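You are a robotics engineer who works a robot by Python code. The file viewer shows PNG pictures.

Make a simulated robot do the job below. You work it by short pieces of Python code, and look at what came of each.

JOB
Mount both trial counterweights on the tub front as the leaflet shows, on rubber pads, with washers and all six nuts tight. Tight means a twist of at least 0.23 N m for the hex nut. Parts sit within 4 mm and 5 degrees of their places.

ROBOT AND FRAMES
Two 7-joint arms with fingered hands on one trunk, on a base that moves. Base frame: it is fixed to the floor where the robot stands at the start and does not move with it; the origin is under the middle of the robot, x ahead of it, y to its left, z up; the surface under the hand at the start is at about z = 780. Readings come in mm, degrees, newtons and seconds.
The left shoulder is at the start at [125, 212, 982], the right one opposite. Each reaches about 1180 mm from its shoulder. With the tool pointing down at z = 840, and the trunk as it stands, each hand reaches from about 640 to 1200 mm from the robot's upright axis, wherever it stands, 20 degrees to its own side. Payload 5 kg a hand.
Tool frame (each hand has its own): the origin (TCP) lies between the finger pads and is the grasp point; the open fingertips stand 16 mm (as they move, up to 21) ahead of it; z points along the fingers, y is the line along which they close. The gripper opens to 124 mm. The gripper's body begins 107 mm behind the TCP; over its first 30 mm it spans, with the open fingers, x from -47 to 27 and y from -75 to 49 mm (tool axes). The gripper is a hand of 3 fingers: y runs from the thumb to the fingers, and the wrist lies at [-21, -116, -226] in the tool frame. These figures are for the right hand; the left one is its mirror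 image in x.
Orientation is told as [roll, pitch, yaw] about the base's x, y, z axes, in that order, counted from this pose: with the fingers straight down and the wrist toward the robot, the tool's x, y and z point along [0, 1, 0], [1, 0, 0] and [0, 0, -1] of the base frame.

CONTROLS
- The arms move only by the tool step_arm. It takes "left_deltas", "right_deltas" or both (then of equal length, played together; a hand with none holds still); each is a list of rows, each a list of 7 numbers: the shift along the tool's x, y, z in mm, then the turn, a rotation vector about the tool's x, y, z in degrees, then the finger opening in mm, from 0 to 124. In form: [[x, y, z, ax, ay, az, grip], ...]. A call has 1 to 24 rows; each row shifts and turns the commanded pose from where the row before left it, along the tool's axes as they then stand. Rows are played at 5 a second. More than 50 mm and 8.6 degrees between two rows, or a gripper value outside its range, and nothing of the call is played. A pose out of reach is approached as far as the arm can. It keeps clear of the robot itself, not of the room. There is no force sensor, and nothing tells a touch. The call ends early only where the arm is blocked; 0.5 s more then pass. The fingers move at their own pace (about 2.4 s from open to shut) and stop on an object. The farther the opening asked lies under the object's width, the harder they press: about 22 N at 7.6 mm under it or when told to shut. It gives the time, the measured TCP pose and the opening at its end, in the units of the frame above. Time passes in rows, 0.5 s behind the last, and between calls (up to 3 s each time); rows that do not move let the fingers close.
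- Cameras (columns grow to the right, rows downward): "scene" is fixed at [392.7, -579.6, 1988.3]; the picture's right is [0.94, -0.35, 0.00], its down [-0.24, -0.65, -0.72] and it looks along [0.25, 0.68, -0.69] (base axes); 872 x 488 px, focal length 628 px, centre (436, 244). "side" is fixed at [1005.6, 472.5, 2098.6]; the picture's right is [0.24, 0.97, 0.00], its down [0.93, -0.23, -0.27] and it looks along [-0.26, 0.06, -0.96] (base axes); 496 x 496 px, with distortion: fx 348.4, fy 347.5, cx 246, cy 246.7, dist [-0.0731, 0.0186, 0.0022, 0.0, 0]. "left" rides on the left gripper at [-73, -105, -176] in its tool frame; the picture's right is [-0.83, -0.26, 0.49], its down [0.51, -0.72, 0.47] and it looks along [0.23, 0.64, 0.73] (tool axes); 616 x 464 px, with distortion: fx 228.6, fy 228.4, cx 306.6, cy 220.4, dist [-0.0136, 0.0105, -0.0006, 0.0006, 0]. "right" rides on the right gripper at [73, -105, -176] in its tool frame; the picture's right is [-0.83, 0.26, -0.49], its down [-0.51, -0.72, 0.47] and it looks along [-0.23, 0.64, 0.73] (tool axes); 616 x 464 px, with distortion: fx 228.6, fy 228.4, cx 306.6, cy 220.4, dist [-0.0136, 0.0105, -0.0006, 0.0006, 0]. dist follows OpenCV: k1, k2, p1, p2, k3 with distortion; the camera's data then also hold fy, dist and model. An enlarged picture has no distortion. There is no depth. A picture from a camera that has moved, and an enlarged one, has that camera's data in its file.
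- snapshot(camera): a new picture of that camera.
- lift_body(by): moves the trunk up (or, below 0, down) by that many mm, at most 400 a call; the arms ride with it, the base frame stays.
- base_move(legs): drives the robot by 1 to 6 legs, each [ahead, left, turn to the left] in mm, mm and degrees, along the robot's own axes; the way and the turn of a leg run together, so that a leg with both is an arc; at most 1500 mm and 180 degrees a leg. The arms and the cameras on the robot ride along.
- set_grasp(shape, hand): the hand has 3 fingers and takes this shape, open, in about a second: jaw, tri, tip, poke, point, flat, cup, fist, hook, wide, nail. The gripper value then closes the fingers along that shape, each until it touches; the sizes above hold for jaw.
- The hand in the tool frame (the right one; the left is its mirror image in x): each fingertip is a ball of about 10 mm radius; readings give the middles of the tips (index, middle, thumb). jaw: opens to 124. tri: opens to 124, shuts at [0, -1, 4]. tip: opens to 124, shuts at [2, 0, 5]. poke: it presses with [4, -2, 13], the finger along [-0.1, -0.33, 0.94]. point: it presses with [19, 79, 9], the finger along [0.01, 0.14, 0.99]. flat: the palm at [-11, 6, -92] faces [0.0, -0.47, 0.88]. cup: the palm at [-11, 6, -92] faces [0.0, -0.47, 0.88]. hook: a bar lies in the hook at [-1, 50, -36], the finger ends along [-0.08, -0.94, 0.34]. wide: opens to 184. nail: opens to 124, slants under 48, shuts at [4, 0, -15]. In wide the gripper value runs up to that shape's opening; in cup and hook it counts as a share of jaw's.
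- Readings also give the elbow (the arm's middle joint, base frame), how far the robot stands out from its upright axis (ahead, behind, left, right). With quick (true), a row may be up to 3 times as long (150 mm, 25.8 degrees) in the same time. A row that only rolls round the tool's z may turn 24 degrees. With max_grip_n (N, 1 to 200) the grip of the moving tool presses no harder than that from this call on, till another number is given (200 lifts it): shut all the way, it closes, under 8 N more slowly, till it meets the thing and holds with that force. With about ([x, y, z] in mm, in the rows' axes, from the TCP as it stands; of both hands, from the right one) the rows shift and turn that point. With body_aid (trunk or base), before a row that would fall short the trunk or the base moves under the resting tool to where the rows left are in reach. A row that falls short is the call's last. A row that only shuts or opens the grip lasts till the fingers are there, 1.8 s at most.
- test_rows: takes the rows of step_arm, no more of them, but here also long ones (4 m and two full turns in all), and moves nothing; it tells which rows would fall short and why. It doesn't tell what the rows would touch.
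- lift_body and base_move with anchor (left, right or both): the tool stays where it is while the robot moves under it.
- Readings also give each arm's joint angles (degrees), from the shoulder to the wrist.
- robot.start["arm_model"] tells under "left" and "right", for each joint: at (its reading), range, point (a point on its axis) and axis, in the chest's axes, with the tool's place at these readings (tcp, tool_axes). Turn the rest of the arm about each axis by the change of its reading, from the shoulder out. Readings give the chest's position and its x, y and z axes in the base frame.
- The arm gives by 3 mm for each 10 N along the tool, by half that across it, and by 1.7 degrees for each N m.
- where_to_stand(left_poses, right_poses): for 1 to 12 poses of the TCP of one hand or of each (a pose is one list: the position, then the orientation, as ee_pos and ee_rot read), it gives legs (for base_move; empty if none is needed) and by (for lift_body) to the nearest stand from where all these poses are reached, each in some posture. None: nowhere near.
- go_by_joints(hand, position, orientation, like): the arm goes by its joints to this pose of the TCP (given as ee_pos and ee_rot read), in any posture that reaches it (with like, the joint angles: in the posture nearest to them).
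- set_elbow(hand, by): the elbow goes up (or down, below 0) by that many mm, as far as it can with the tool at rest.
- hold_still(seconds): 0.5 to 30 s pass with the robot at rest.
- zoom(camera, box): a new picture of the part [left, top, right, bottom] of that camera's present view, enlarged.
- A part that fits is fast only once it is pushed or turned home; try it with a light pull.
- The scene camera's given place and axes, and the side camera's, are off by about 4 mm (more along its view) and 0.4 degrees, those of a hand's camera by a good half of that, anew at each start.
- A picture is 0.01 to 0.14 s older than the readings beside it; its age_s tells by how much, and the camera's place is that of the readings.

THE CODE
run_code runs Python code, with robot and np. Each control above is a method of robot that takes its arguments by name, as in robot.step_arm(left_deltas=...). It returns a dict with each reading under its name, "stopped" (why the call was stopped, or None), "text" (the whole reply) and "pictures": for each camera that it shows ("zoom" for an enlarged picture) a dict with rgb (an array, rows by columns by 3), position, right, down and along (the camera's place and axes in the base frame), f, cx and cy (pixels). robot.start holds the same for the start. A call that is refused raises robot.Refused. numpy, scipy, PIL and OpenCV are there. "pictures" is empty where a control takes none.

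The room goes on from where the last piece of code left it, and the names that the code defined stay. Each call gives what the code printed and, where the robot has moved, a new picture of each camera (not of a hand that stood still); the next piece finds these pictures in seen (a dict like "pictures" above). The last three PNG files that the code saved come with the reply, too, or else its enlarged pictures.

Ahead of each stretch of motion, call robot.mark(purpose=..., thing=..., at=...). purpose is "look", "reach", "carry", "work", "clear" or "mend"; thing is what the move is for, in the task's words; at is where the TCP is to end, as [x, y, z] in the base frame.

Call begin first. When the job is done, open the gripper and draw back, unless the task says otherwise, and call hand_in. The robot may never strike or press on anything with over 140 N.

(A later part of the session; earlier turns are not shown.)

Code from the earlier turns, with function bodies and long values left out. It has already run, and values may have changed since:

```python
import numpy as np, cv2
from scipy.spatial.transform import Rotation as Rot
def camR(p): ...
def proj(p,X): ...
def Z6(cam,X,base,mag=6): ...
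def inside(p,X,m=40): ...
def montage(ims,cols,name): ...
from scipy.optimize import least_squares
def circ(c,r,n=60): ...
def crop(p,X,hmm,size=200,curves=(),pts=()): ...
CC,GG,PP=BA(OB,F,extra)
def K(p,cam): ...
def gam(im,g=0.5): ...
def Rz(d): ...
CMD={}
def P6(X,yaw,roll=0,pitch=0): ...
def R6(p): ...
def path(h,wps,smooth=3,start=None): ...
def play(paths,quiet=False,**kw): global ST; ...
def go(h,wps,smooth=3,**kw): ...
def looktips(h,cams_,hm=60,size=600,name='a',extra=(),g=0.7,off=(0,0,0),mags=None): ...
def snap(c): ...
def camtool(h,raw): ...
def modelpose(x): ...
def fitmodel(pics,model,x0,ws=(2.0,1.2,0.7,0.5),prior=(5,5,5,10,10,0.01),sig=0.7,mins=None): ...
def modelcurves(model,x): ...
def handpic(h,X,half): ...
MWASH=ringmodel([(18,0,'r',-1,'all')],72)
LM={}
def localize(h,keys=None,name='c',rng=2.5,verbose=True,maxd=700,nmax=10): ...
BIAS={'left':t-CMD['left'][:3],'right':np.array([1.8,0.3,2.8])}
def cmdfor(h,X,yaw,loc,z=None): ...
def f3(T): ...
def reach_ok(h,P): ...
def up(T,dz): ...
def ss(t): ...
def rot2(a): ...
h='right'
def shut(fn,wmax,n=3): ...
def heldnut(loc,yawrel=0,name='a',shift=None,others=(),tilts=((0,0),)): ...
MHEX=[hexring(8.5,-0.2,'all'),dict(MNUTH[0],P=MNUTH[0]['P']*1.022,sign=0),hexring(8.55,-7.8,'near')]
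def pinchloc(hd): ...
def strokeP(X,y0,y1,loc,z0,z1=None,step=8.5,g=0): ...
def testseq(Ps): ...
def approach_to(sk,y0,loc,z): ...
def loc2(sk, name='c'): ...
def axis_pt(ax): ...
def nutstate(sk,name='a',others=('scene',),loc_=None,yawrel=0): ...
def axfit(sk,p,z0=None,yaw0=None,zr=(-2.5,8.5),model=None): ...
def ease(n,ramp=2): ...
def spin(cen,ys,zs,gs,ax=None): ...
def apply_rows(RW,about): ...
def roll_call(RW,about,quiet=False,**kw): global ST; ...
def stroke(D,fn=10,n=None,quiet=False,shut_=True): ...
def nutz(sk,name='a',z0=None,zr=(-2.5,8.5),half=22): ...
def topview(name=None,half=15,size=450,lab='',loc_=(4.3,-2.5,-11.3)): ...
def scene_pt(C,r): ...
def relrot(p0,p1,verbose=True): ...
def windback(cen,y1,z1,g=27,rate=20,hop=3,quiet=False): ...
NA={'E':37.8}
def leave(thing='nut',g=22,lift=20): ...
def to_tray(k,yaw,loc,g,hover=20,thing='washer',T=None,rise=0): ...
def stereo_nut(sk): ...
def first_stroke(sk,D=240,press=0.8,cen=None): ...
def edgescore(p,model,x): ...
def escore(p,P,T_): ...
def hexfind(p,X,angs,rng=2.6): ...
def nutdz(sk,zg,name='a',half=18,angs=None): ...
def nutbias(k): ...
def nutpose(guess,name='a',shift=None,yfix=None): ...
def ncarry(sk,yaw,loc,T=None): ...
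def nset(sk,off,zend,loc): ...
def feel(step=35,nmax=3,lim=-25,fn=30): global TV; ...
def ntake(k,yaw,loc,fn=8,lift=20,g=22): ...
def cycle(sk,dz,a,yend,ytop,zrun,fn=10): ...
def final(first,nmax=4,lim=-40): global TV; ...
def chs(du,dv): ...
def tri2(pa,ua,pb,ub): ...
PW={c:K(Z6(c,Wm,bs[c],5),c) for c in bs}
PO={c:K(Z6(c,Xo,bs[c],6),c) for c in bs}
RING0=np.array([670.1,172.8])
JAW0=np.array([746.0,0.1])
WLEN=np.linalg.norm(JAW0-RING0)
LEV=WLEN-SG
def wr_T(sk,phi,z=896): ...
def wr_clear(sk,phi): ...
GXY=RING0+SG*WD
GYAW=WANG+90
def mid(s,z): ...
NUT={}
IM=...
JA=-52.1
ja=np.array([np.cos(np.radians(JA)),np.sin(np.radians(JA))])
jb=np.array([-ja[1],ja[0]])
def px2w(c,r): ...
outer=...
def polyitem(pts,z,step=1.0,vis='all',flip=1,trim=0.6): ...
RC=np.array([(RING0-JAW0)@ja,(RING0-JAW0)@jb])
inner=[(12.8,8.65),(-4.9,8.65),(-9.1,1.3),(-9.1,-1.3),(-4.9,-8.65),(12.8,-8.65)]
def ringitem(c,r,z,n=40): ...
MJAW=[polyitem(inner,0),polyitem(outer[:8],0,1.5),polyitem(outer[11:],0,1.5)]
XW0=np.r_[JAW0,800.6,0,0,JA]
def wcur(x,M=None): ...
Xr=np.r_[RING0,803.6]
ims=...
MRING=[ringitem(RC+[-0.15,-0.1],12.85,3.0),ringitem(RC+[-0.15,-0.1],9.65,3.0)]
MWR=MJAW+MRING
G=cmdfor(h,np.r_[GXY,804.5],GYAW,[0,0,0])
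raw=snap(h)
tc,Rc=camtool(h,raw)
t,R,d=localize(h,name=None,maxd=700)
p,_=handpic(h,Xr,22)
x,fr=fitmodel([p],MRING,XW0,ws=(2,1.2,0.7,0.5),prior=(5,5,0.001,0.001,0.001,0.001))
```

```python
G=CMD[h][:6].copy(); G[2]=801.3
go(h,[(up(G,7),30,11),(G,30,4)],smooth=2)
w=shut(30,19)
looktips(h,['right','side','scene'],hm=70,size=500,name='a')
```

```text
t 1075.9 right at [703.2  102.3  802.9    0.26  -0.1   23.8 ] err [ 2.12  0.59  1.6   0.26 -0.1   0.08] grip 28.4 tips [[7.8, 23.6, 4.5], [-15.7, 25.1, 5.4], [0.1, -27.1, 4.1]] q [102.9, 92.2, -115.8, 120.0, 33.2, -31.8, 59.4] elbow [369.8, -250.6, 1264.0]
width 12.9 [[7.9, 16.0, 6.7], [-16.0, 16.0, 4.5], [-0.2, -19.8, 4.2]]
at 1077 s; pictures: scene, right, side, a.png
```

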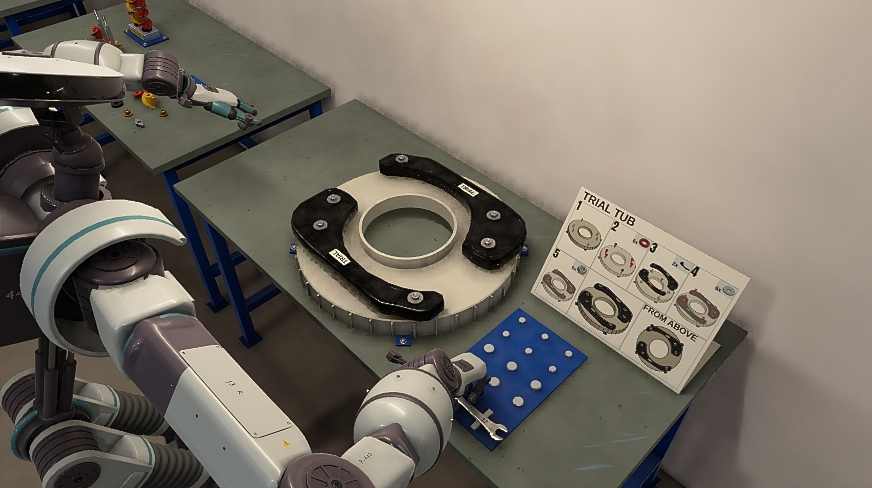

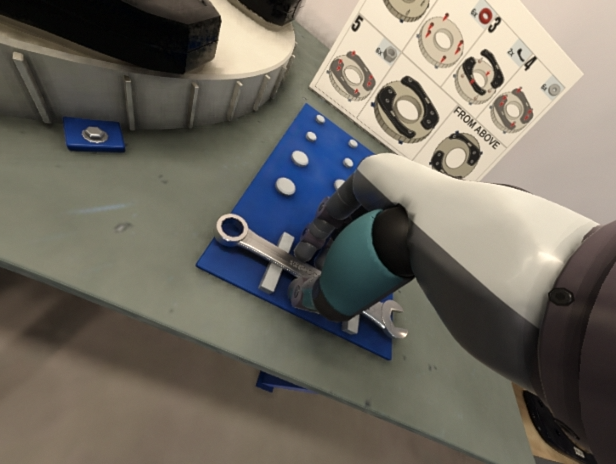

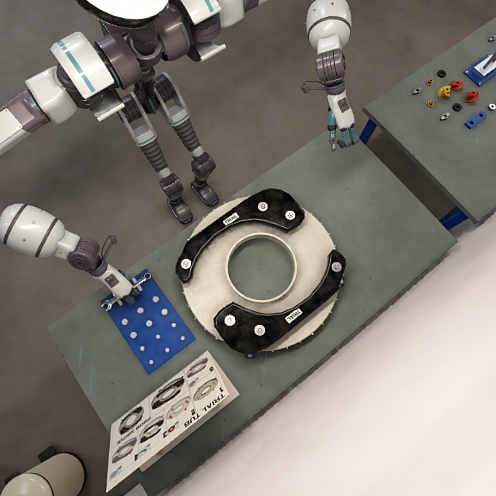

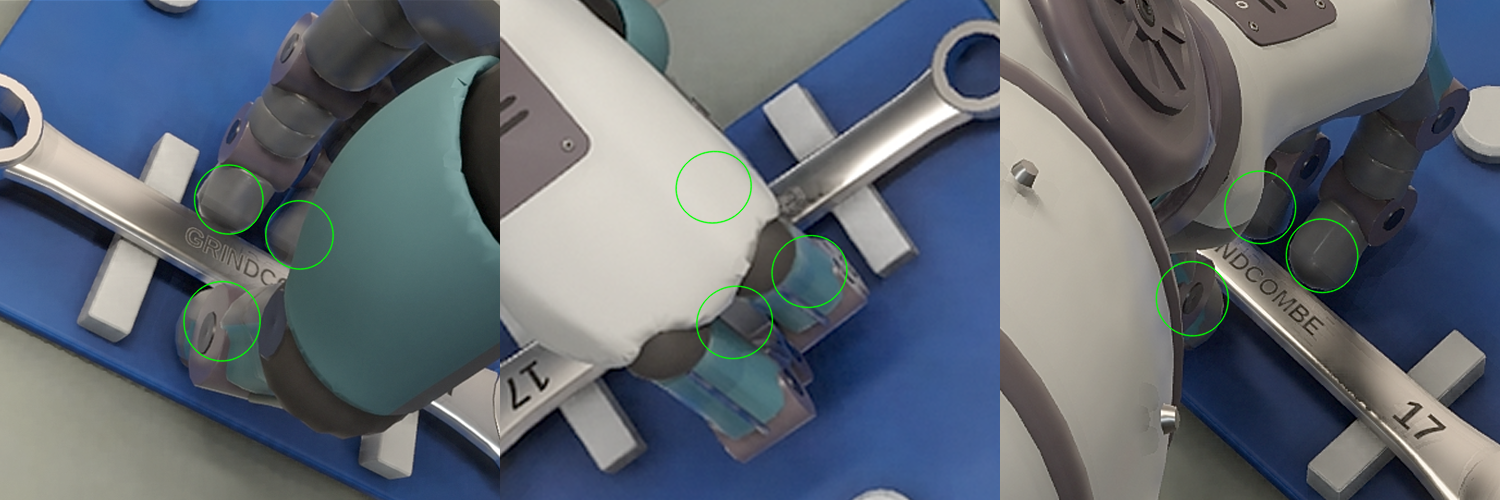

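```python
from scipy.ndimage import gaussian_filter, map_coordinates
def prep(p,sig=1.0):
    g=np.power(p['rgb'].astype(np.float32).mean(2)/255+0.02,0.6)*255
    return gaussian_filter(g,sig)
def efit(views,x0,ws=(2.5,1.5,1.0,0.6,0.4),prior=(5,5,5,4,4,4),thr=2.0,posef=None):
    # views: list of (pic, model items, weight sigma mm, mask function or None)
    x=np.array(x0,float); posef=posef or (lambda x:(x[:3],modelpose(x)))
    G=[prep(v[0],1.2) for v in views]; info=[]
    for w in ws:
        obs=[]; info=[]; t,R=posef(x)
        for (p,M,sg,mk),g in zip(views,G):
            P0=np.vstack([m['P'] for m in M]); N0=np.vstack([m['N'] for m in M]); P=P0@R.T+t; N=N0@R.T
            u=proj(p,P); tt=proj(p,P+0.1*np.cross(N,R[:,2]))-u; tt/=np.linalg.norm(tt,axis=1)[:,None]; n=np.c_[tt[:,1],-tt[:,0]]
            sc=p['f']/((P-p['position'])@camR(p)[2]); H_,W_=g.shape
            ok=(u[:,0]>12)&(u[:,0]<W_-12)&(u[:,1]>12)&(u[:,1]<H_-12)
            if mk is not None: ok&=mk(p,P)
            s=np.linspace(-w,w,41); Q=u[:,None]+n[:,None]*s[None,:,None]*sc[:,None,None]
            sm=lambda Q:map_coordinates(g,[Q[...,1]-0.5,Q[...,0]-0.5],order=1,mode='nearest')
            gr=np.abs(sm(Q+n[:,None]*0.7)-sm(Q-n[:,None]*0.7))/1.4; gt=np.abs(sm(Q+tt[:,None]*0.7)-sm(Q-tt[:,None]*0.7))/1.4
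            e=np.sqrt(np.maximum(gr-gt,0))*np.exp(-0.35*(s/w)**2); i=e.argmax(1); ar=np.arange(len(i))
            # move to the local peak of the gradient
            for _ in range(6):
                i0=np.clip(i-1,0,40); i1=np.clip(i+1,0,40); i=np.where(gr[ar,i1]>gr[ar,i],i1,np.where(gr[ar,i0]>gr[ar,i],i0,i))
            ok2=ok&(i>0)&(i<40)&(gr[ar,i]>thr)
            obs.append((p,P0[ok2],Q[ar,i][ok2],n[ok2],sc[ok2],sg)); info.append((int(ok2.sum()),int(ok.sum())))
        def res(y):
            t,R=posef(y)
            return np.concatenate([((proj(p,P0@R.T+t)-q)*n).sum(1)/sc/sg for p,P0,q,n,sc,sg in obs if len(P0)]+[(y-x0)/np.array(prior)])
        so=least_squares(res,x,loss='cauchy',f_scale=max(1,w*1.5)); x=so.x
    r=res(x)[:-len(x)]; return x,float((np.abs(r)<1.2).sum()/max(1,sum(b for a,b in info))),info
def wviews(x,cams=('right','side','scene'),shift=None,ends=('jaw','ring'),mk=None):
    V_=[]; R=modelpose(x); raw=None
    for c in cams:
        rw=snap(c); base=K(rw,c)
        if c==h: raw=rw
        for e in ends:
            X=x[:3] if e=='jaw' else x[:3]+R@np.r_[RC,3]
            dd=(X-base['position'])@camR(base)[2]; z=Z6(c,X,base,min(6,dd*0.9/30))
            if z is None: continue
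            p=K(z,c); p['cam']=c; p['X']=X
            if c==h and shift is not None: p['position']=p['position']+shift
            V_.append((p,MJAW if e=='jaw' else MRING,0.2 if c!='side' else 0.3,mk))
    return V_,raw
def wshow(V_,x,name='a',extra=(),half=26,size=400,cols=None):
    montage([gam(crop(v[0],v[0]['X'],half,size,wcur(x)+list(extra))[0],0.7) for v in V_],cols or min(4,len(V_)),name)
V_,raw=wviews(XW0)
x,fr,info=efit(V_[2:],XW0); print('fixed',x-XW0,fr,info)
xh,fr,info=efit(V_[:2],XW0); print('hand',xh-XW0,fr,info)
wshow(V_,x,cols=2)
tc,Rc=camtool(h,raw); print(tc-CMD[h][:3],Rc.T@(xh[:3]-tc))
```

```text
fixed [-0.16 -0.18  0.03 -0.47  0.12  0.07] 0.7471590909090909 [(86, 96), (78, 80), (95, 96), (14, 80)]
hand [-0.7  -1.31  0.94 -1.04  1.42 -0.46] 0.8920454545454546 [(92, 96), (80, 80)]
[1.65 0.25 2.  ] [-111.58   -2.5     1.4 ]
at 1077 s; pictures: a.png
```

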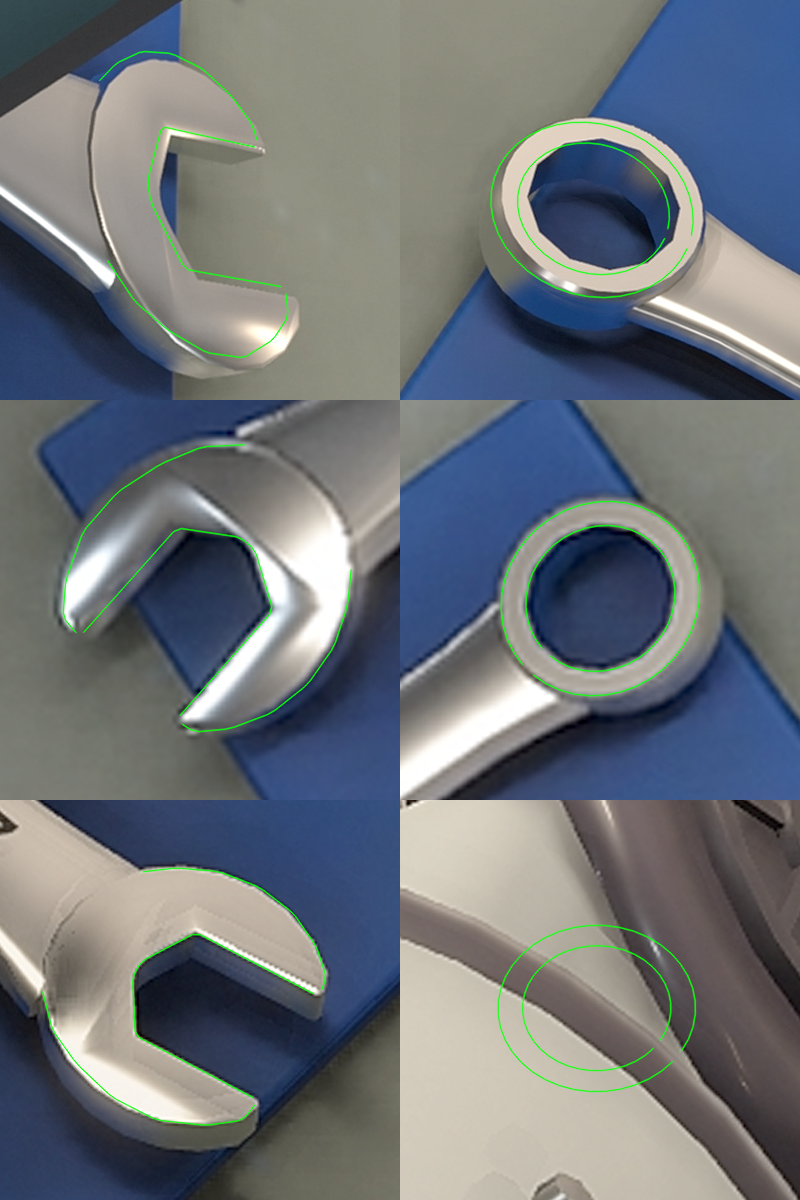

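```python
WREST=x.copy(); GREST=CMD[h][:6].copy()
def R2x(t,R,yaw0): 
    y=R2xx(R,yaw0); return np.r_[t,y]
def R2xx(R,yaw0):
    so=least_squares(lambda v:(modelpose(np.r_[0,0,0,v])-R).ravel(),np.array([0,0,yaw0],float)); return so.x
# wrench in the tool: orientation from the fixed cameras, place from the hand camera
WH=dict(t=Rc.T@(xh[:3]-tc),R=Rc.T@modelpose(np.r_[0,0,0,0,0,xh[5]]))
def wpred(tc,Rc):
    R=Rc@WH['R']; return R2x(tc+Rc@WH['t'],R,np.degrees(np.arctan2(R[1,0],R[0,0])))
def winhand(update=True,name='a',ws=(4,2.5,1.5,1.0,0.6,0.4),mk=None):
    raw=snap(h); tc,Rc=camtool(h,raw); x0=wpred(tc,Rc)
    V_,raw=wviews(x0,cams=(h,),mk=mk); tc,Rc=camtool(h,raw); x0=wpred(tc,Rc)
    x,fr,info=efit(V_,x0,ws=ws,prior=(2,2,2,3,3,3))
    t=Rc.T@(x[:3]-tc); R=Rc.T@modelpose(x); rg=t+R@np.r_[RC,3]
    print('in hand: jaw',t.round(2),'ring',rg.round(2),'turn from before',np.degrees(Rot.from_matrix(R@WH['R'].T).as_rotvec()).round(2),'fit %.2f'%fr)
    if update: WH.update(t=t,R=R)
    if name: wshow(V_,x,name)
    return x,V_,tc,Rc
winhand(name=None,update=False)
robot.mark(purpose='carry',thing='wrench',at=f3(up(GREST,22)))
go(h,[(up(GREST,6),0,4),(up(GREST,24),0,9)],smooth=1)
x,V_,tc,Rc=winhand()
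V2,_=wviews(x,cams=('side','scene')); xf,fr,info=efit(V2,x,ws=(4,2.5,1.5,1,0.6,0.4)); print(x,xf,fr,info); wshow(V2,xf,'b')
```

```text
in hand: jaw [-111.61   -2.53    1.4 ] ring [77.04 -1.04  0.2 ] turn from before [ 1.66 -0.35  0.  ] fit 0.89
t 1077.9 right at [700.6  102.   825.3    0.26  -0.1   23.8 ] err [-0.48  0.29  0.    0.26 -0.1   0.08] grip 8.8 tips [[9.0, 13.2, 5.2], [-15.3, 13.6, 4.8], [0.0, -18.8, 3.0]] q [103.3, 94.0, -113.4, 121.9, 37.4, -33.7, 55.4] elbow [356.9, -256.3, 1271.1]
in hand: jaw [-111.93    1.3     6.87] ring [76.39 -3.17 -3.67] turn from before [ 2.23  2.45 -1.87] fit 0.90
[746.03   1.23 818.86   1.27   3.07 -50.54] [747.69   1.34 817.41   1.51   1.21 -50.04] 0.7073863636363636 [(77, 96), (79, 80), (95, 96), (22, 80)]
at 1078 s; pictures: scene, right, side, a.png, b.png
```

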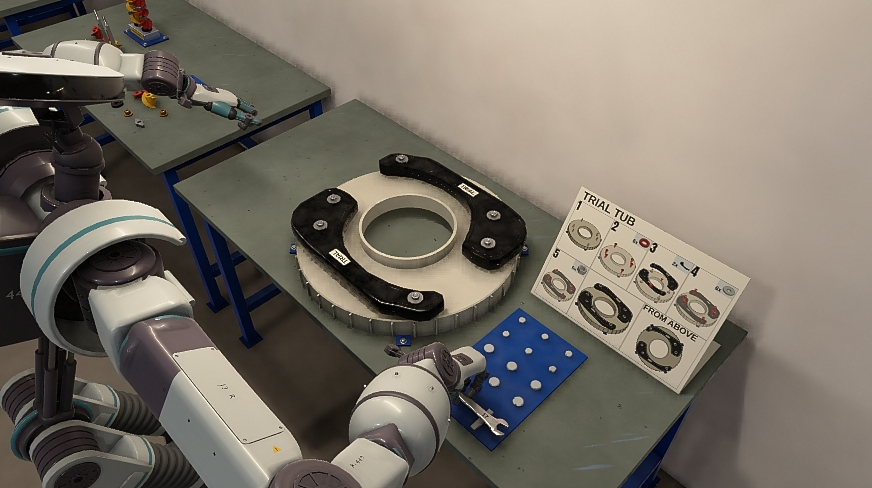

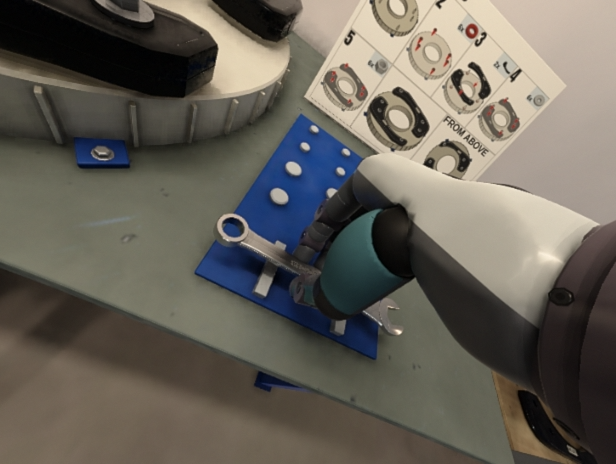

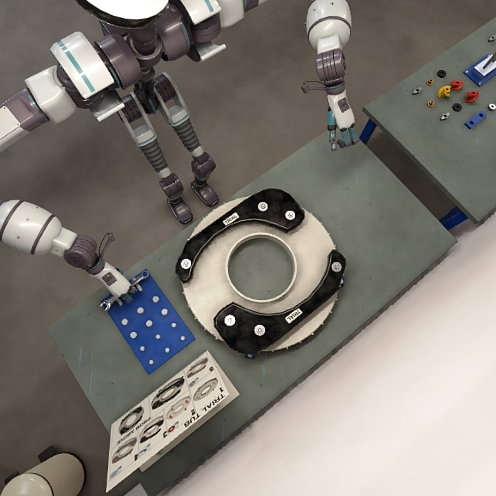

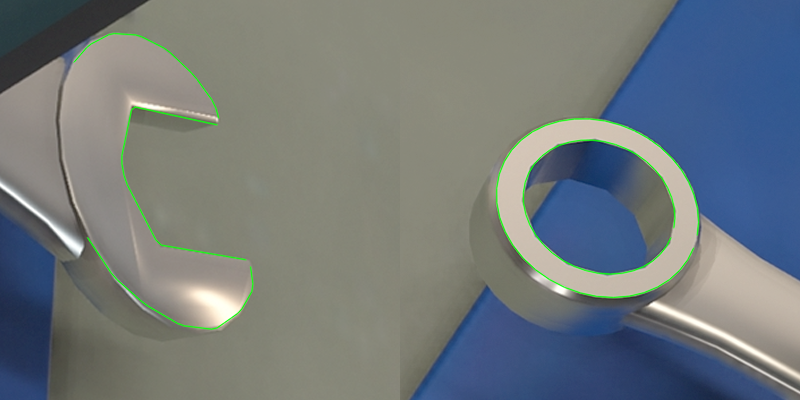

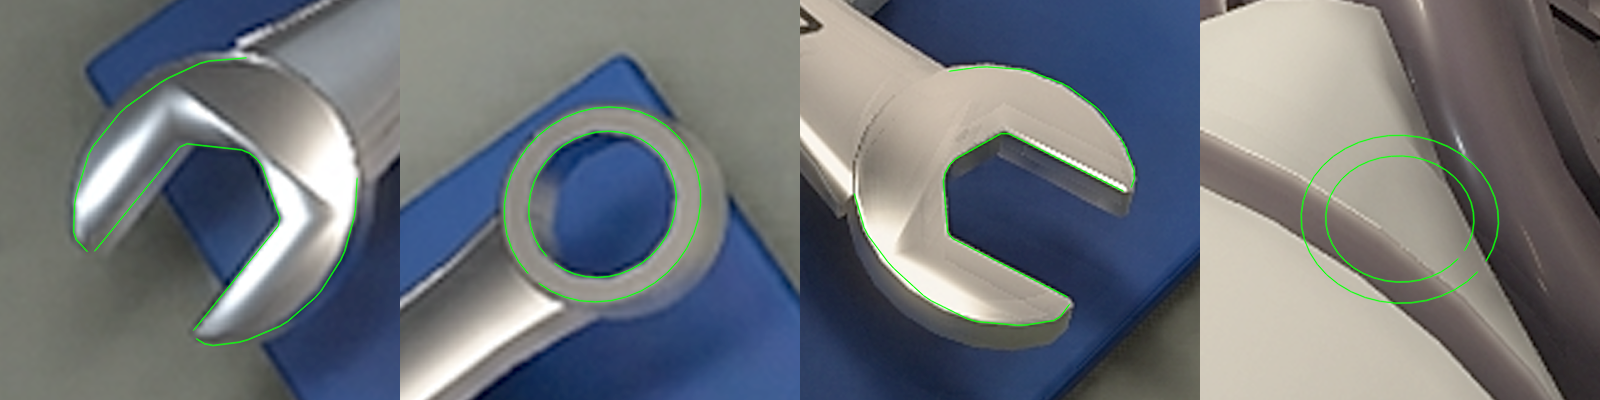

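```python
x,V_,tc,Rc=winhand(name=None)
NA.update(A=23.9,B=53.0,C=17.8,D=0.1,E=38.2,F=25.4)
def jdir(j): return np.array([np.cos(np.radians(j)),np.sin(np.radians(j)),0])
def jawoff():
    R=R6(P6([0,0,0],0))@WH['R']; return np.degrees(np.arctan2(R[1,0],R[0,0]))+0.3
ZJ=899.3
def wcmd(sk,j,a=0,dz=0,b=0):
    X=np.r_[PP['s'+sk][:2],ZJ+dz]+a*jdir(j)+b*jdir(j+90); T=P6(X,j-jawoff()); T[:3]=X-R6(T)@(WH['t']+[0,0,0.7])-BIAS[h]; return T
sk='E'; J=NA[sk]+30-60
BIAS[h]=np.array([0.3,0.6,0.6])
T=wcmd(sk,J,-24,4); print(jawoff(),T)
robot.mark(purpose='carry',thing='wrench',at=f3(wcmd(sk,J)))
A=CMD[h][:6].copy(); dxy=T[:2]-A[:2]; L=np.linalg.norm(dxy)
def mid(s,z):
    Q=A+(T-A)*s/L; Q[2]=z; return Q
P=path(h,[(mid(12,895),0,24),(mid(75,942),0,30),(mid(L-45,940),0,34),(up(T,12),0,16),(T,0,6)]); reach_ok(h,P); play({h:P})
x,V_,tc,Rc=winhand(ws=(3,2,1.5,1.0,0.6,0.4))
```

```text
in hand: jaw [-111.9     1.35    6.84] ring [76.42 -3.18 -3.69] turn from before [ 0.12 -0.   -0.02] fit 0.91
-74.10333760331618 [776.88 451.15 910.24   0.     0.    82.3 ]
t 1082.6 right at [776.3  451.6  909.9    0.1   -0.01  82.3 ] err [-0.58  0.45 -0.34  0.1  -0.01 -0.  ] grip 9.2 tips [[9.0, 13.2, 5.2], [-16.4, 12.7, 4.5], [0.8, -17.2, 4.3]] q [108.6, 55.7, -102.3, 100.3, 98.2, -39.4, -22.0] elbow [590.9, -47.6, 1254.7]
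in hand: jaw [-110.59   -0.72    5.31] ring [ 76.4  -11.95 -17.13] turn from before [-17.2    4.33  -0.52] fit 0.35
at 1083 s; pictures: scene, right, side, a.png
```

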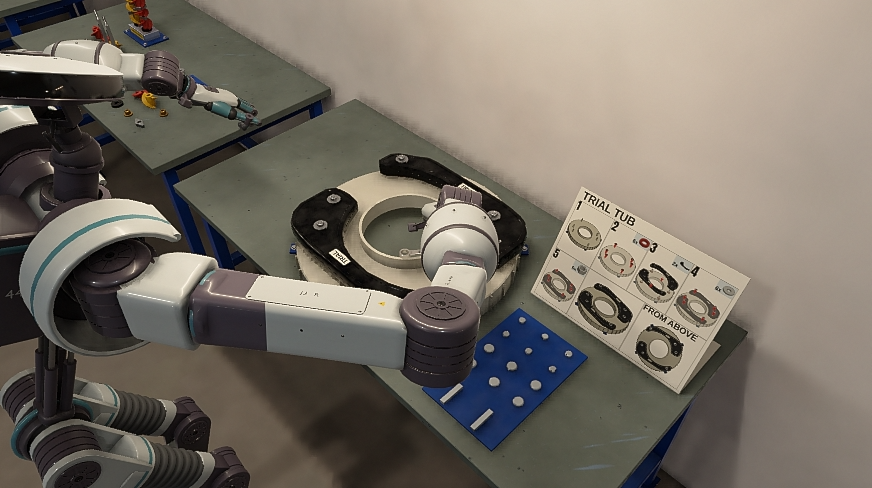

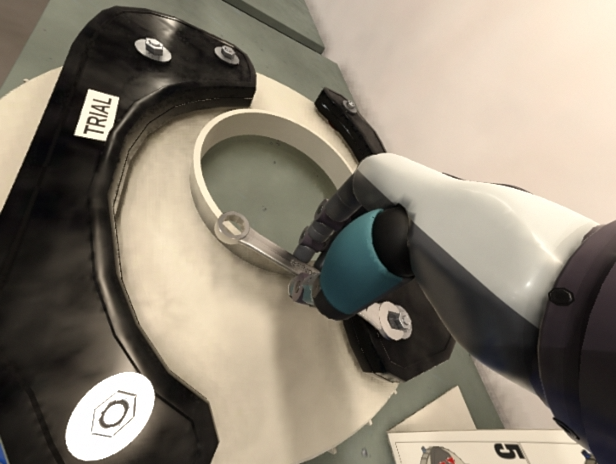

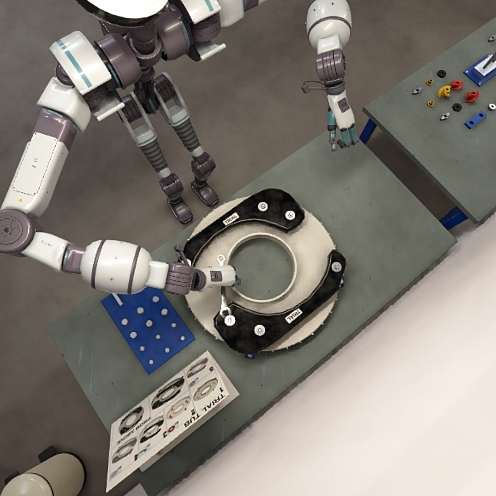

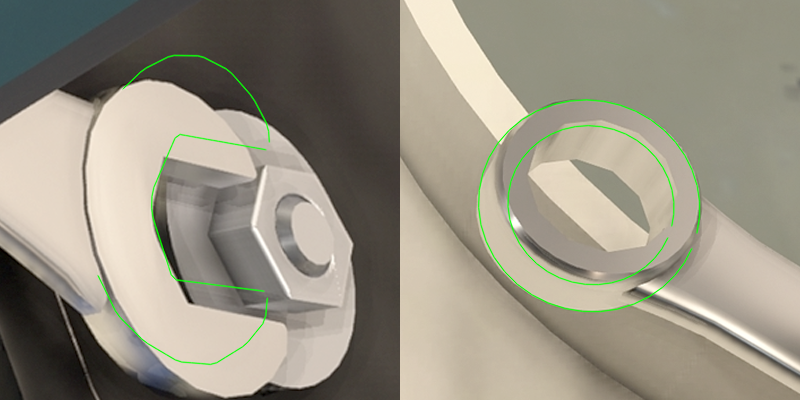

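```python
def mkR(jaw,ring,roll):
    e=np.array(ring)-jaw; e/=np.linalg.norm(e); w=np.r_[RC,3]/np.linalg.norm(np.r_[RC,3])
    up_=Rot.from_rotvec([np.radians(roll),0,0]).apply([0,0,-1.])
    return Rot.align_vectors([e,up_],[w,[0,0,1]],weights=[1e4,1])[0].as_matrix()
WH=dict(t=np.array([-111.9,1.35,6.84]),R=mkR(np.array([-111.9,1.35,6.84]),[76.42,-3.18,-3.69],1.0)); WH1=dict(WH); print(jawoff())
def escore2(p,g,P,T_):
    u=proj(p,P); t_=proj(p,P+T_*0.1)-u; t_/=np.linalg.norm(t_,axis=1)[:,None]; c=[u[:,1]-0.5,u[:,0]-0.5]
    a=map_coordinates(g[0],c,order=1); b=map_coordinates(g[1],c,order=1)
    return np.tanh(np.maximum(np.abs(a*t_[:,1]-b*t_[:,0])-1.5*np.abs(a*t_[:,0]+b*t_[:,1]),0)/1.0)
def grads(p,sig):
    g=prep(p,sig); gy,gx=np.gradient(g); return gx,gy
def find2d(p,M,x,rng=6,step=0.4):
    # best shift of the model across the line of sight
    R=modelpose(x); P=np.vstack([m['P'] for m in M])@R.T+x[:3]; N=np.vstack([m['N'] for m in M])@R.T; T_=np.cross(N,R[:,2])
    v=P.mean(0)-p['position']; v/=np.linalg.norm(v); e1=np.cross(v,[0,0,1]); e1/=np.linalg.norm(e1); e2=np.cross(v,e1); g=grads(p,2.0)
    a=np.arange(-rng,rng+1e-6,step); D=(a[:,None,None]*e1+a[None,:,None]*e2).reshape(-1,3)
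    s=escore2(p,g,(P[None]+D[:,None]).reshape(-1,3),np.tile(T_,(len(D),1))).reshape(len(D),-1).mean(1); i=s.argmax()
    return D[i],s[i]
def winhand(update=True,name='a',rng=6,mk=None,quiet=False):
    raw=snap(h); tc,Rc=camtool(h,raw); x0=wpred(tc,Rc)
    V_,raw=wviews(x0,cams=(h,),mk=mk); tc,Rc=camtool(h,raw); x0=wpred(tc,Rc); R0=modelpose(x0)
    tg=[]
    for (p,M,_,_),loc in zip(V_,(np.zeros(3),np.r_[RC,3])):
        D,s=find2d(p,M,x0,rng); X=x0[:3]+R0@loc+D; v=X-p['position']; tg.append((loc,X,v/np.linalg.norm(v),s))
    def res(y): return np.concatenate([np.cross(y[:3]+modelpose(y)@loc-X,v)/0.3 for loc,X,v,s in tg]+[gp(y)])
    g0=np.r_[RC*LEV/WLEN,-3.3]
    def gp(y):
        R=modelpose(y); dg=Rc.T@(y[:3]+R@g0-x0[:3]-R0@g0); dr=np.degrees(Rc.T@Rot.from_matrix(R@R0.T).as_rotvec())
        return np.r_[dg/[1.5,0.8,0.6],dr[0]/0.5]
    x1=least_squares(res,x0).x
    x,fr,info=efit(V_,x1,ws=(1.0,0.7,0.5,0.4),prior=(0.7,0.7,0.7,0.6,0.6,1))
    t=Rc.T@(x[:3]-tc); R=Rc.T@modelpose(x); rg=t+R@np.r_[RC,3]
    if not quiet: print('in hand: jaw',t.round(2),'ring',rg.round(2),'turn',np.degrees(Rot.from_matrix(R@WH['R'].T).as_rotvec()).round(2),'fit %.2f'%fr,[round(q[3],2) for q in tg])
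    if update and fr>0.55: WH.update(t=t,R=R)
    if name: wshow(V_,x,name,size=600)
    return x,V_,tc,Rc
x,V_,tc,Rc=winhand()
V2,_=wviews(x,cams=('side',)); wshow(V2,x,'b',size=600,extra=modelcurves(MHEX,NUT['E']))
```

```text
-74.11994095332349
in hand: jaw [-111.57   -3.36    6.  ] ring [76.86 -0.31 -3.05] turn [ 1.09 -0.45  2.25] fit 0.82 [np.float64(0.97), np.float64(0.76)]
at 1083 s; pictures: a.png, b.png
```

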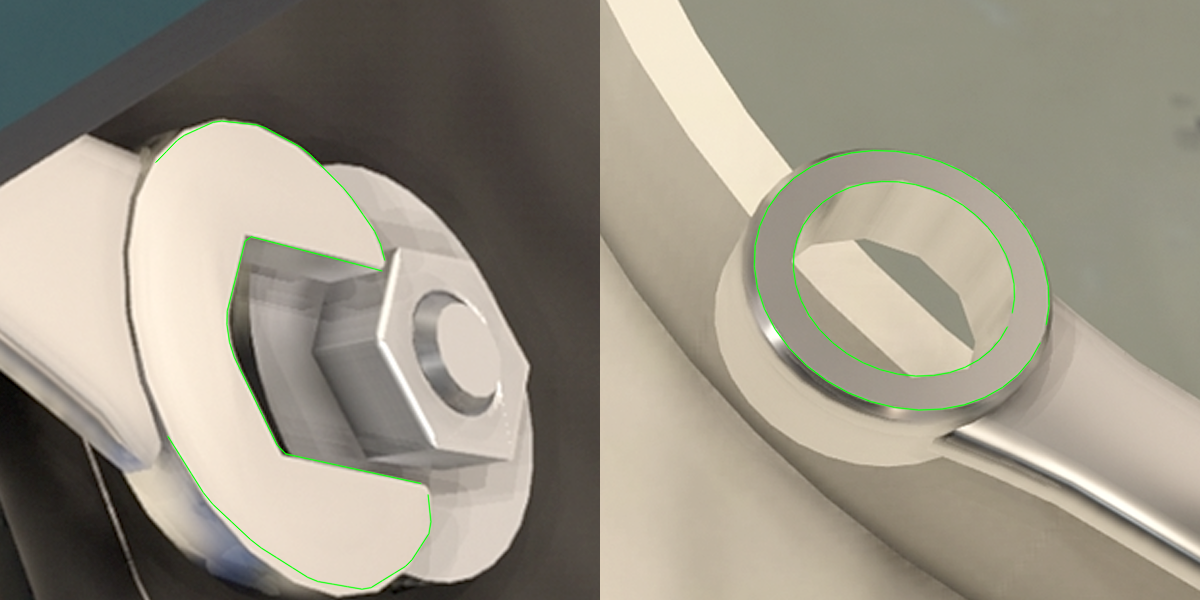

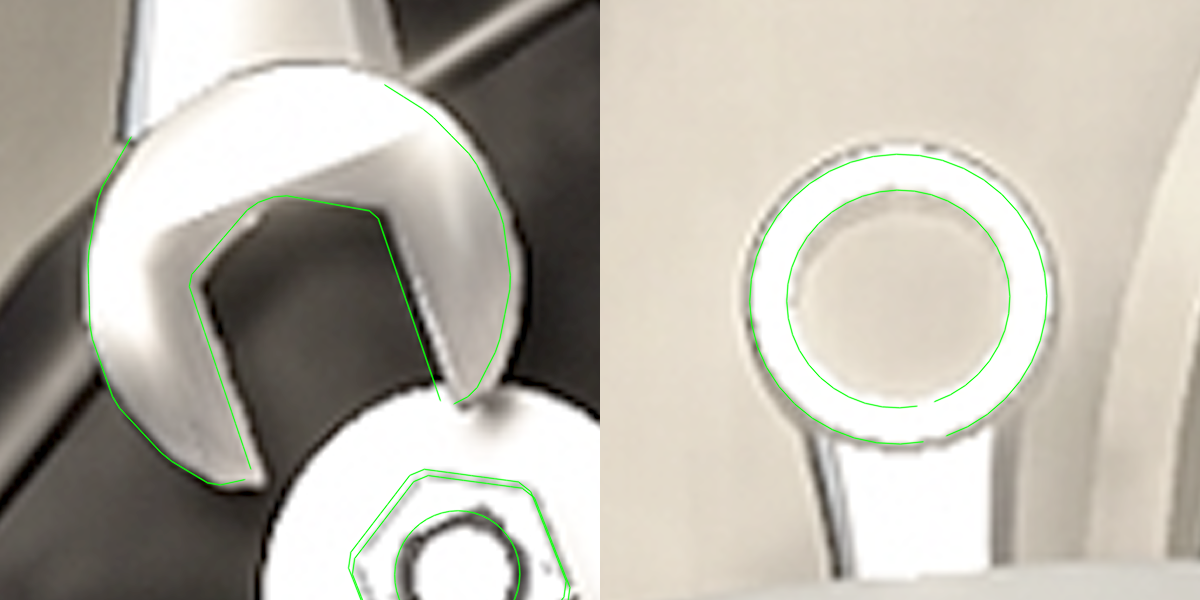

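```python
NXY={k:(NUT[k][:2]+PP['s'+k][:2])/2 for k in NUT}
for k in NUT: NXY[k]=NUT[k][:2].copy()
def nomask(c,r=10.6):
    def mk(p,P):
        v=p['position']-P; Q=P+v*((899.3-P[:,2:3])/v[:,2:3]); return np.linalg.norm(Q[:,:2]-c,axis=1)>r
    return mk
def jawrel(sk,j,name='a',angs=None,cams=('side','scene'),rng=6,nutfit=True):
    x,V_,tc,Rc=winhand(name=None,rng=rng); p=V_[0][0]; Xn=np.r_[NXY[sk],899.3]
    cons=[]; ims=[]
    pn=p if inside(p,Xn,16*p['f']/250) else None
    sc,Xh,ah=hexfind(p,Xn.copy(),(j-30)+(np.arange(-6,6.1,2) if angs is None else angs),rng=3.0)
    xn,frn,_=efit([(p,MHEX[:1]+[ringitem([0,0],3.9,1.9)],0.2,None)],np.r_[Xh,0,0,ah],ws=(0.6,0.4,0.3),prior=(1,1,0.001,0.001,0.001,2))
    v=Xn-p['position']; v/=np.linalg.norm(v); cons.append((xn[:3],Xn,v,0.15))
    ims.append(gam(crop(p,(x[:3]+Xn)/2,28,560,wcur(x)+modelcurves(MHEX,xn)[:1]+[circ(xn[:3]+[0,0,1.9],3.9)])[0],0.7))
    ja_=[]
    for c in cams:
        q=K(Z6(c,x[:3],K(snap(c),c),6),c); D,s=find2d(q,MJAW,x,3,0.3); x1=x.copy(); x1[:3]+=D
        xs,fr,_=efit([(q,MJAW,0.25,None)],x1,ws=(1.0,0.7,0.6),prior=(1,1,0.05,0.01,0.01,1.0))
        ok=fr>0.5 and s>0.6
        if ok:
            v=xs[:3]-q['position']; v/=np.linalg.norm(v); cons.append((x[:3],xs[:3],v,0.2)); ja_.append(xs[5])
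            ims.append(gam(crop(q,(x[:3]+Xn)/2,28,560,wcur(xs)+modelcurves(MHEX,np.r_[Xn,0,0,xn[5]])[:1])[0],0.8))
        print('  ',c,'score %.2f fit %.2f'%(s,fr),'used' if ok else '-',(xs-x).round(2))
    so=least_squares(lambda d:np.concatenate([np.cross(a+d-b,v)/s for a,b,v,s in cons]+[(d-[0.5,0.3,-0.5])/0.9]),np.zeros(3)); d=so.x
    Xj=x[:3]+d; r=Xj-Xn; jj=x[5]+0.3; jn=xn[5]+30+0.3; jn=j+((jn-j+30)%60-30)
    out=dict(a=r@jdir(jn),b=r@jdir(jn+90),z=r[2],j=jj,jn=jn,X=Xj,d=d,tc=tc+d,Rc=Rc,x=x,xn=xn,frn=frn)
    print('%s jaw: along %.2f lateral %.2f top %.2f | jaw dir %.2f nut dir %.2f (%.2f %.2f) | tilt'%(sk,out['a'],out['b'],out['z'],jj,jn,sc,frn),x[3:5].round(1),'d',d.round(2),'res %.1f'%np.abs(so.fun).max(),'hand-cmd',(tc+d-CMD[h][:3]).round(2))
    if name: montage(ims,len(ims),name)
    return out
o=jawrel('E',J)
```

```text
in hand: jaw [-111.56   -3.28    6.05] ring [76.86 -0.42 -3.16] turn [-0.01  0.05 -0.06] fit 0.80 [np.float64(0.98), np.float64(0.77)]
   side score 0.94 fit 0.86 used [ 0.28  0.79 -0.03  0.    0.    0.3 ]
   scene score 0.10 fit 0.00 - [-3.07 -0.81 -2.16  0.    0.    0.  ]
E jaw: along -25.98 lateral -3.19 top 5.62 | jaw dir 6.12 nut dir 8.73 (0.81 0.82) | tilt [-1.7  2.2] d [ 0.35  0.55 -0.3 ] res 1.2 hand-cmd [-0.42  0.86  0.76]
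at 1083 s; pictures: a.png
```

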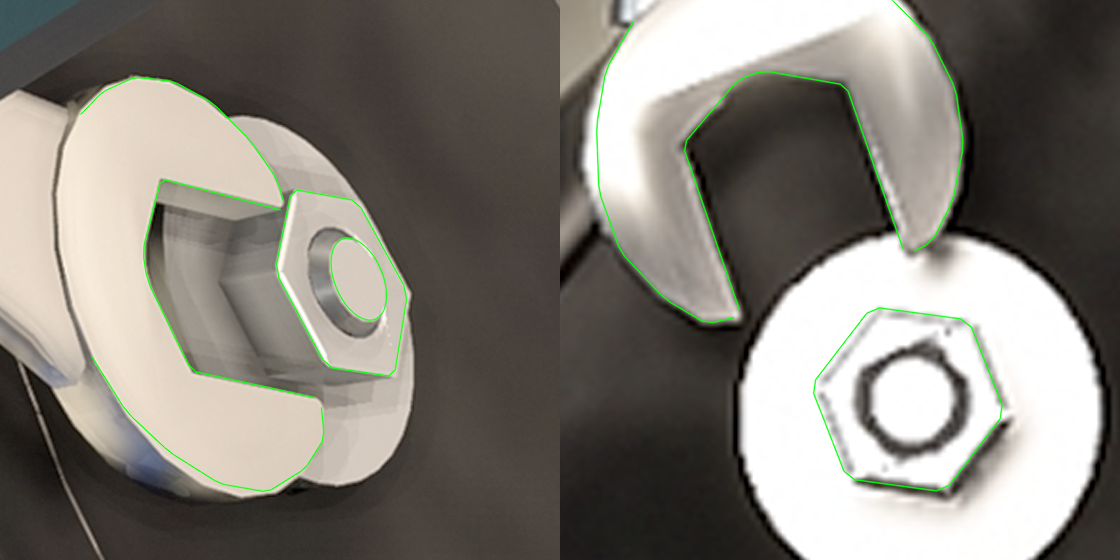

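```python
def jtarget(o,sk,a,b,z,j=None,T0=None):
    j=o['jn'] if j is None else j; T=(CMD[h][:6] if T0 is None else T0).copy(); dj=j-o['j']
    Xd=np.r_[NXY[sk],899.3+z]+a*jdir(o['jn'])+b*jdir(o['jn']+90)
    T[:3]=Xd+Rz(dj)@(T[:3]-o['X']); T[5]+=dj; return T
T=jtarget(o,'E',-19.6,0,0.2); T1=jtarget(o,'E',-22.5,-0.5,1.2)
go(h,[(T1,0,2.5),(T,0,2)],smooth=1)
o=jawrel('E',J)
```

```text
t 1083.9 right at [781.1  450.2  906.    -0.03  -0.3   84.9 ] err [-0.94 -0.05  1.17 -0.03 -0.3  -0.01] grip 9.2 tips [[9.0, 13.2, 5.2], [-16.4, 12.7, 4.5], [0.8, -17.2, 4.3]] q [107.5, 55.2, -101.3, 98.6, 100.6, -40.3, -27.0] elbow [595.2, -44.3, 1248.5]
in hand: jaw [-111.69   -2.82    6.15] ring [76.72 -0.82 -3.4 ] turn [ 0.04  0.1  -0.27] fit 0.79 [np.float64(0.96), np.float64(0.76)]
   side score 0.88 fit 0.83 used [-1.49  0.52  0.09  0.    0.    0.6 ]
   scene score 0.11 fit 0.00 - [-1.19 -1.73 -2.16  0.    0.    0.  ]
E jaw: along -20.53 lateral 0.02 top 0.02 | jaw dir 8.82 nut dir 8.53 (0.80 0.84) | tilt [-1.8  2. ] d [-1.4   0.42 -0.33] res 2.1 hand-cmd [-1.55  0.67  0.21]
at 1084 s; pictures: scene, right, side, a.png
```

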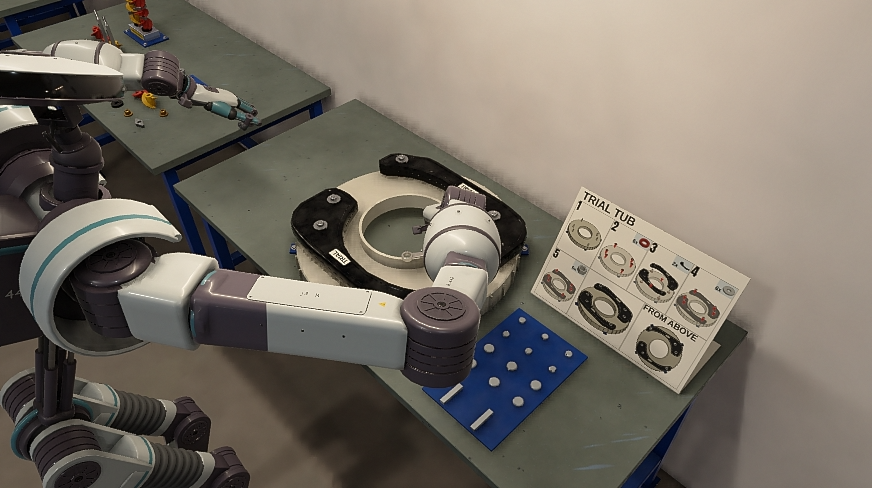

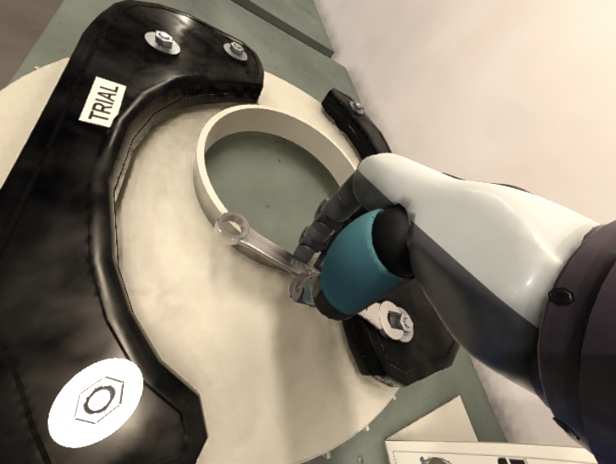

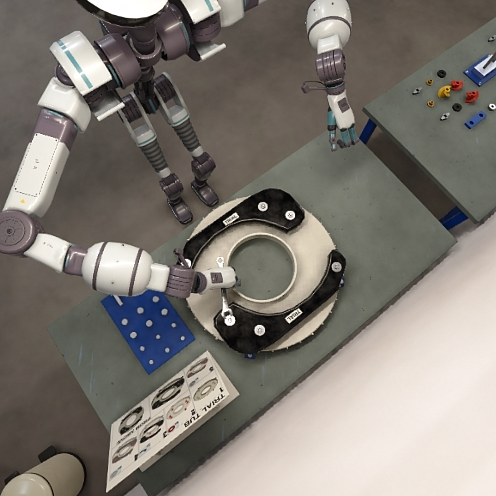

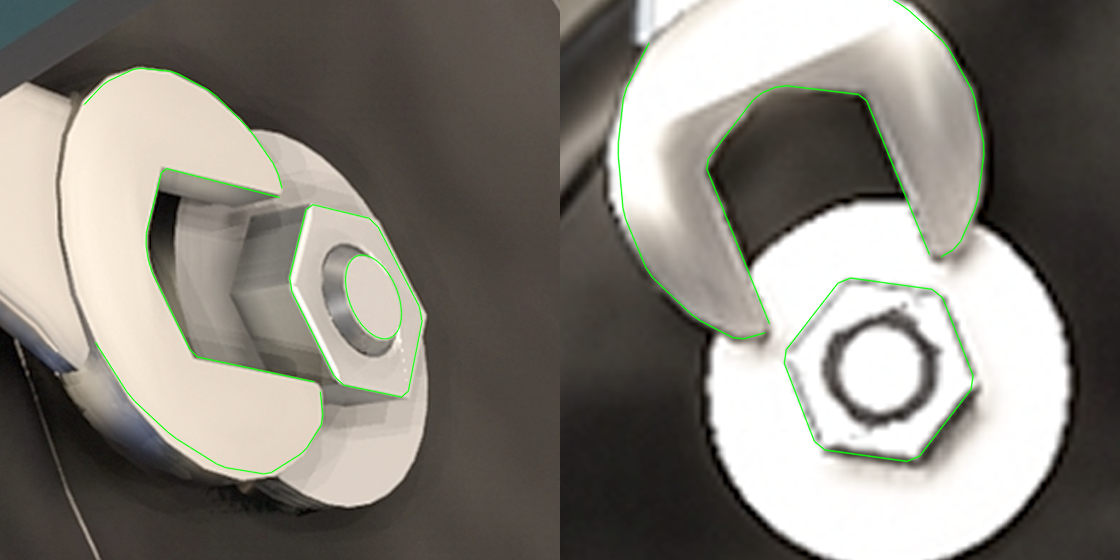

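```python
robot.mark(purpose='work',thing='nut',at=f3(jtarget(o,'E',-2,0,0)))
o0=o
go(h,[(jtarget(o,'E',-13.5,0,0.1),0,1.8)],smooth=1)
o=jawrel('E',J)
```

```text
t 1084.9 right at [787.5  451.5  906.2   -0.01  -0.1   84.8 ] err [-1.56 -0.33  1.29 -0.01 -0.1   0.17] grip 9.1 tips [[9.0, 13.2, 5.2], [-16.4, 12.7, 4.5], [0.4, -17.8, 3.6]] q [107.3, 54.8, -100.8, 97.4, 101.3, -40.7, -27.8] elbow [590.6, -40.4, 1247.7]
in hand: jaw [-111.81   -2.75    6.69] ring [76.57 -0.75 -3.47] turn [-0.13  0.19  0.  ] fit 0.79 [np.float64(0.97), np.float64(0.71)]
   side score 0.86 fit 0.70 used [-0.74 -0.3   0.03  0.    0.    0.79]
   scene score 0.10 fit 0.00 - [-1.55 -1.08 -1.73  0.    0.    0.  ]
E jaw: along -13.80 lateral 0.31 top 0.33 | jaw dir 8.67 nut dir 8.98 (0.70 0.86) | tilt [-1.7  2.2] d [-0.61 -0.4   0.04] res 1.2 hand-cmd [-2.01  0.52  1.18]
at 1085 s; pictures: scene, right, side, a.png
```

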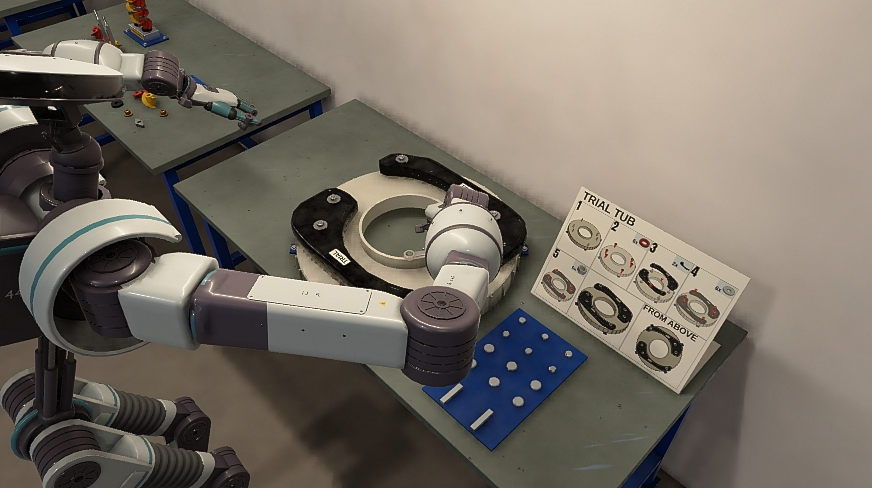

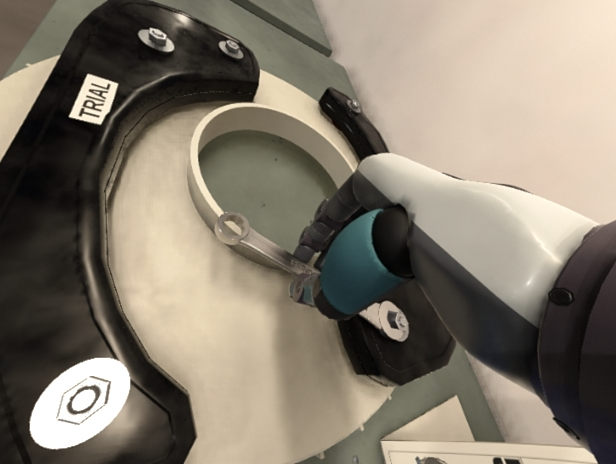

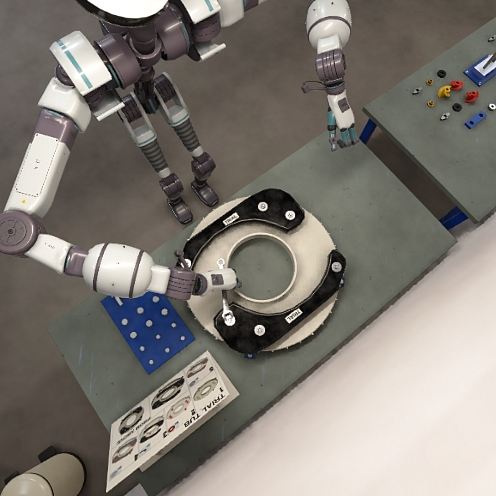

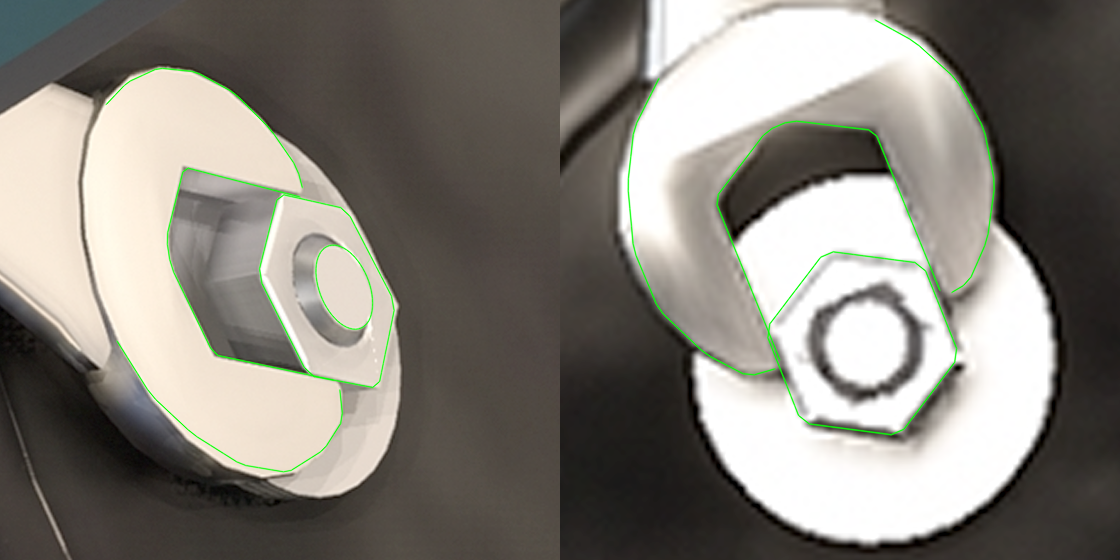

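```python
go(h,[(jtarget(o,'E',-2.0,0.1,0.1),0,3.5)],smooth=1)
o=jawrel('E',J,name=None); OE=[(CMD[h].copy(),o,snap(h))]
def about(T,c,ang):
    Q=T[:6].copy(); Q[:2]=c+rot2(ang)@(T[:2]-c); Q[3:5]=rot2(ang)@T[3:5]; Q[5]+=ang; return Q
PIV=NXY['E']+(CMD[h][:2]-o['tc'][:2])
def turn(deg,step=3.0):
    n=max(1,int(np.ceil(abs(deg)/step))); P=np.array([np.r_[about(CMD[h],PIV,-deg*s),0] for s in np.linspace(0,1,n+1)]); play({h:P})
turn(12)
o=jawrel('E',J-8,angs=np.arange(-8,10.1,2)); OE.append((CMD[h].copy(),o,snap(h)))
```

```text
t 1086.1 right at [800.8  454.   905.    -0.02  -0.2   84.8 ] err [ 0.12  1.14  0.32 -0.02 -0.2  -0.14] grip 9.1 tips [[9.0, 13.2, 5.2], [-16.4, 12.7, 4.5], [0.4, -17.8, 3.6]] q [107.8, 53.9, -101.1, 95.4, 103.0, -40.9, -29.7] elbow [600.9, -33.0, 1246.2]
in hand: jaw [-111.67   -3.19    6.49] ring [76.72 -0.53 -3.25] turn [-0.33 -0.13  0.22] fit 0.84 [np.float64(0.96), np.float64(0.9)]
   side score 0.84 fit 0.45 - [ 1.63  2.05 -0.13 -0.    0.    0.82]
   scene score 0.11 fit 0.00 - [-3.08 -0.75 -2.17  0.    0.    0.  ]
E jaw: along -0.69 lateral 0.09 top -0.76 | jaw dir 8.49 nut dir 9.14 (0.68 0.83) | tilt [-1.4  2. ] d [ 0.23  1.68 -0.13] res 1.5 hand-cmd [-0.5   1.67 -0.12]
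t 1087.3 right at [805.7  476.7  906.1    0.13  -0.25  73.2 ] err [-0.19  0.92  1.42  0.13 -0.25  0.26] grip 9.1 tips [[9.0, 13.2, 5.2], [-16.4, 12.7, 4.5], [0.3, -18.2, 4.0]] q [110.8, 52.1, -105.4, 97.6, 90.4, -36.1, -7.0] elbow [606.9, -21.9, 1260.0]
in hand: jaw [-111.58   -3.72    7.39] ring [76.73 -0.54 -3.83] turn [-0.5   0.44  0.19] fit 0.85 [np.float64(0.92), np.float64(0.99)]
   side score 0.82 fit 0.47 - [ 1.15 -0.69 -0.08  0.    0.    1.25]
   scene score 0.13 fit 0.03 - [-3.02 -0.39 -2.17  0.    0.   -0.16]
E jaw: along -0.44 lateral 0.22 top -0.92 | jaw dir -3.27 nut dir -1.44 (0.66 0.93) | tilt [-0.2  2.6] d [ 0.41 -1.32 -0.98] res 1.8 hand-cmd [-0.25  1.49  0.88]
at 1087 s; pictures: scene, right, side, a.png
```

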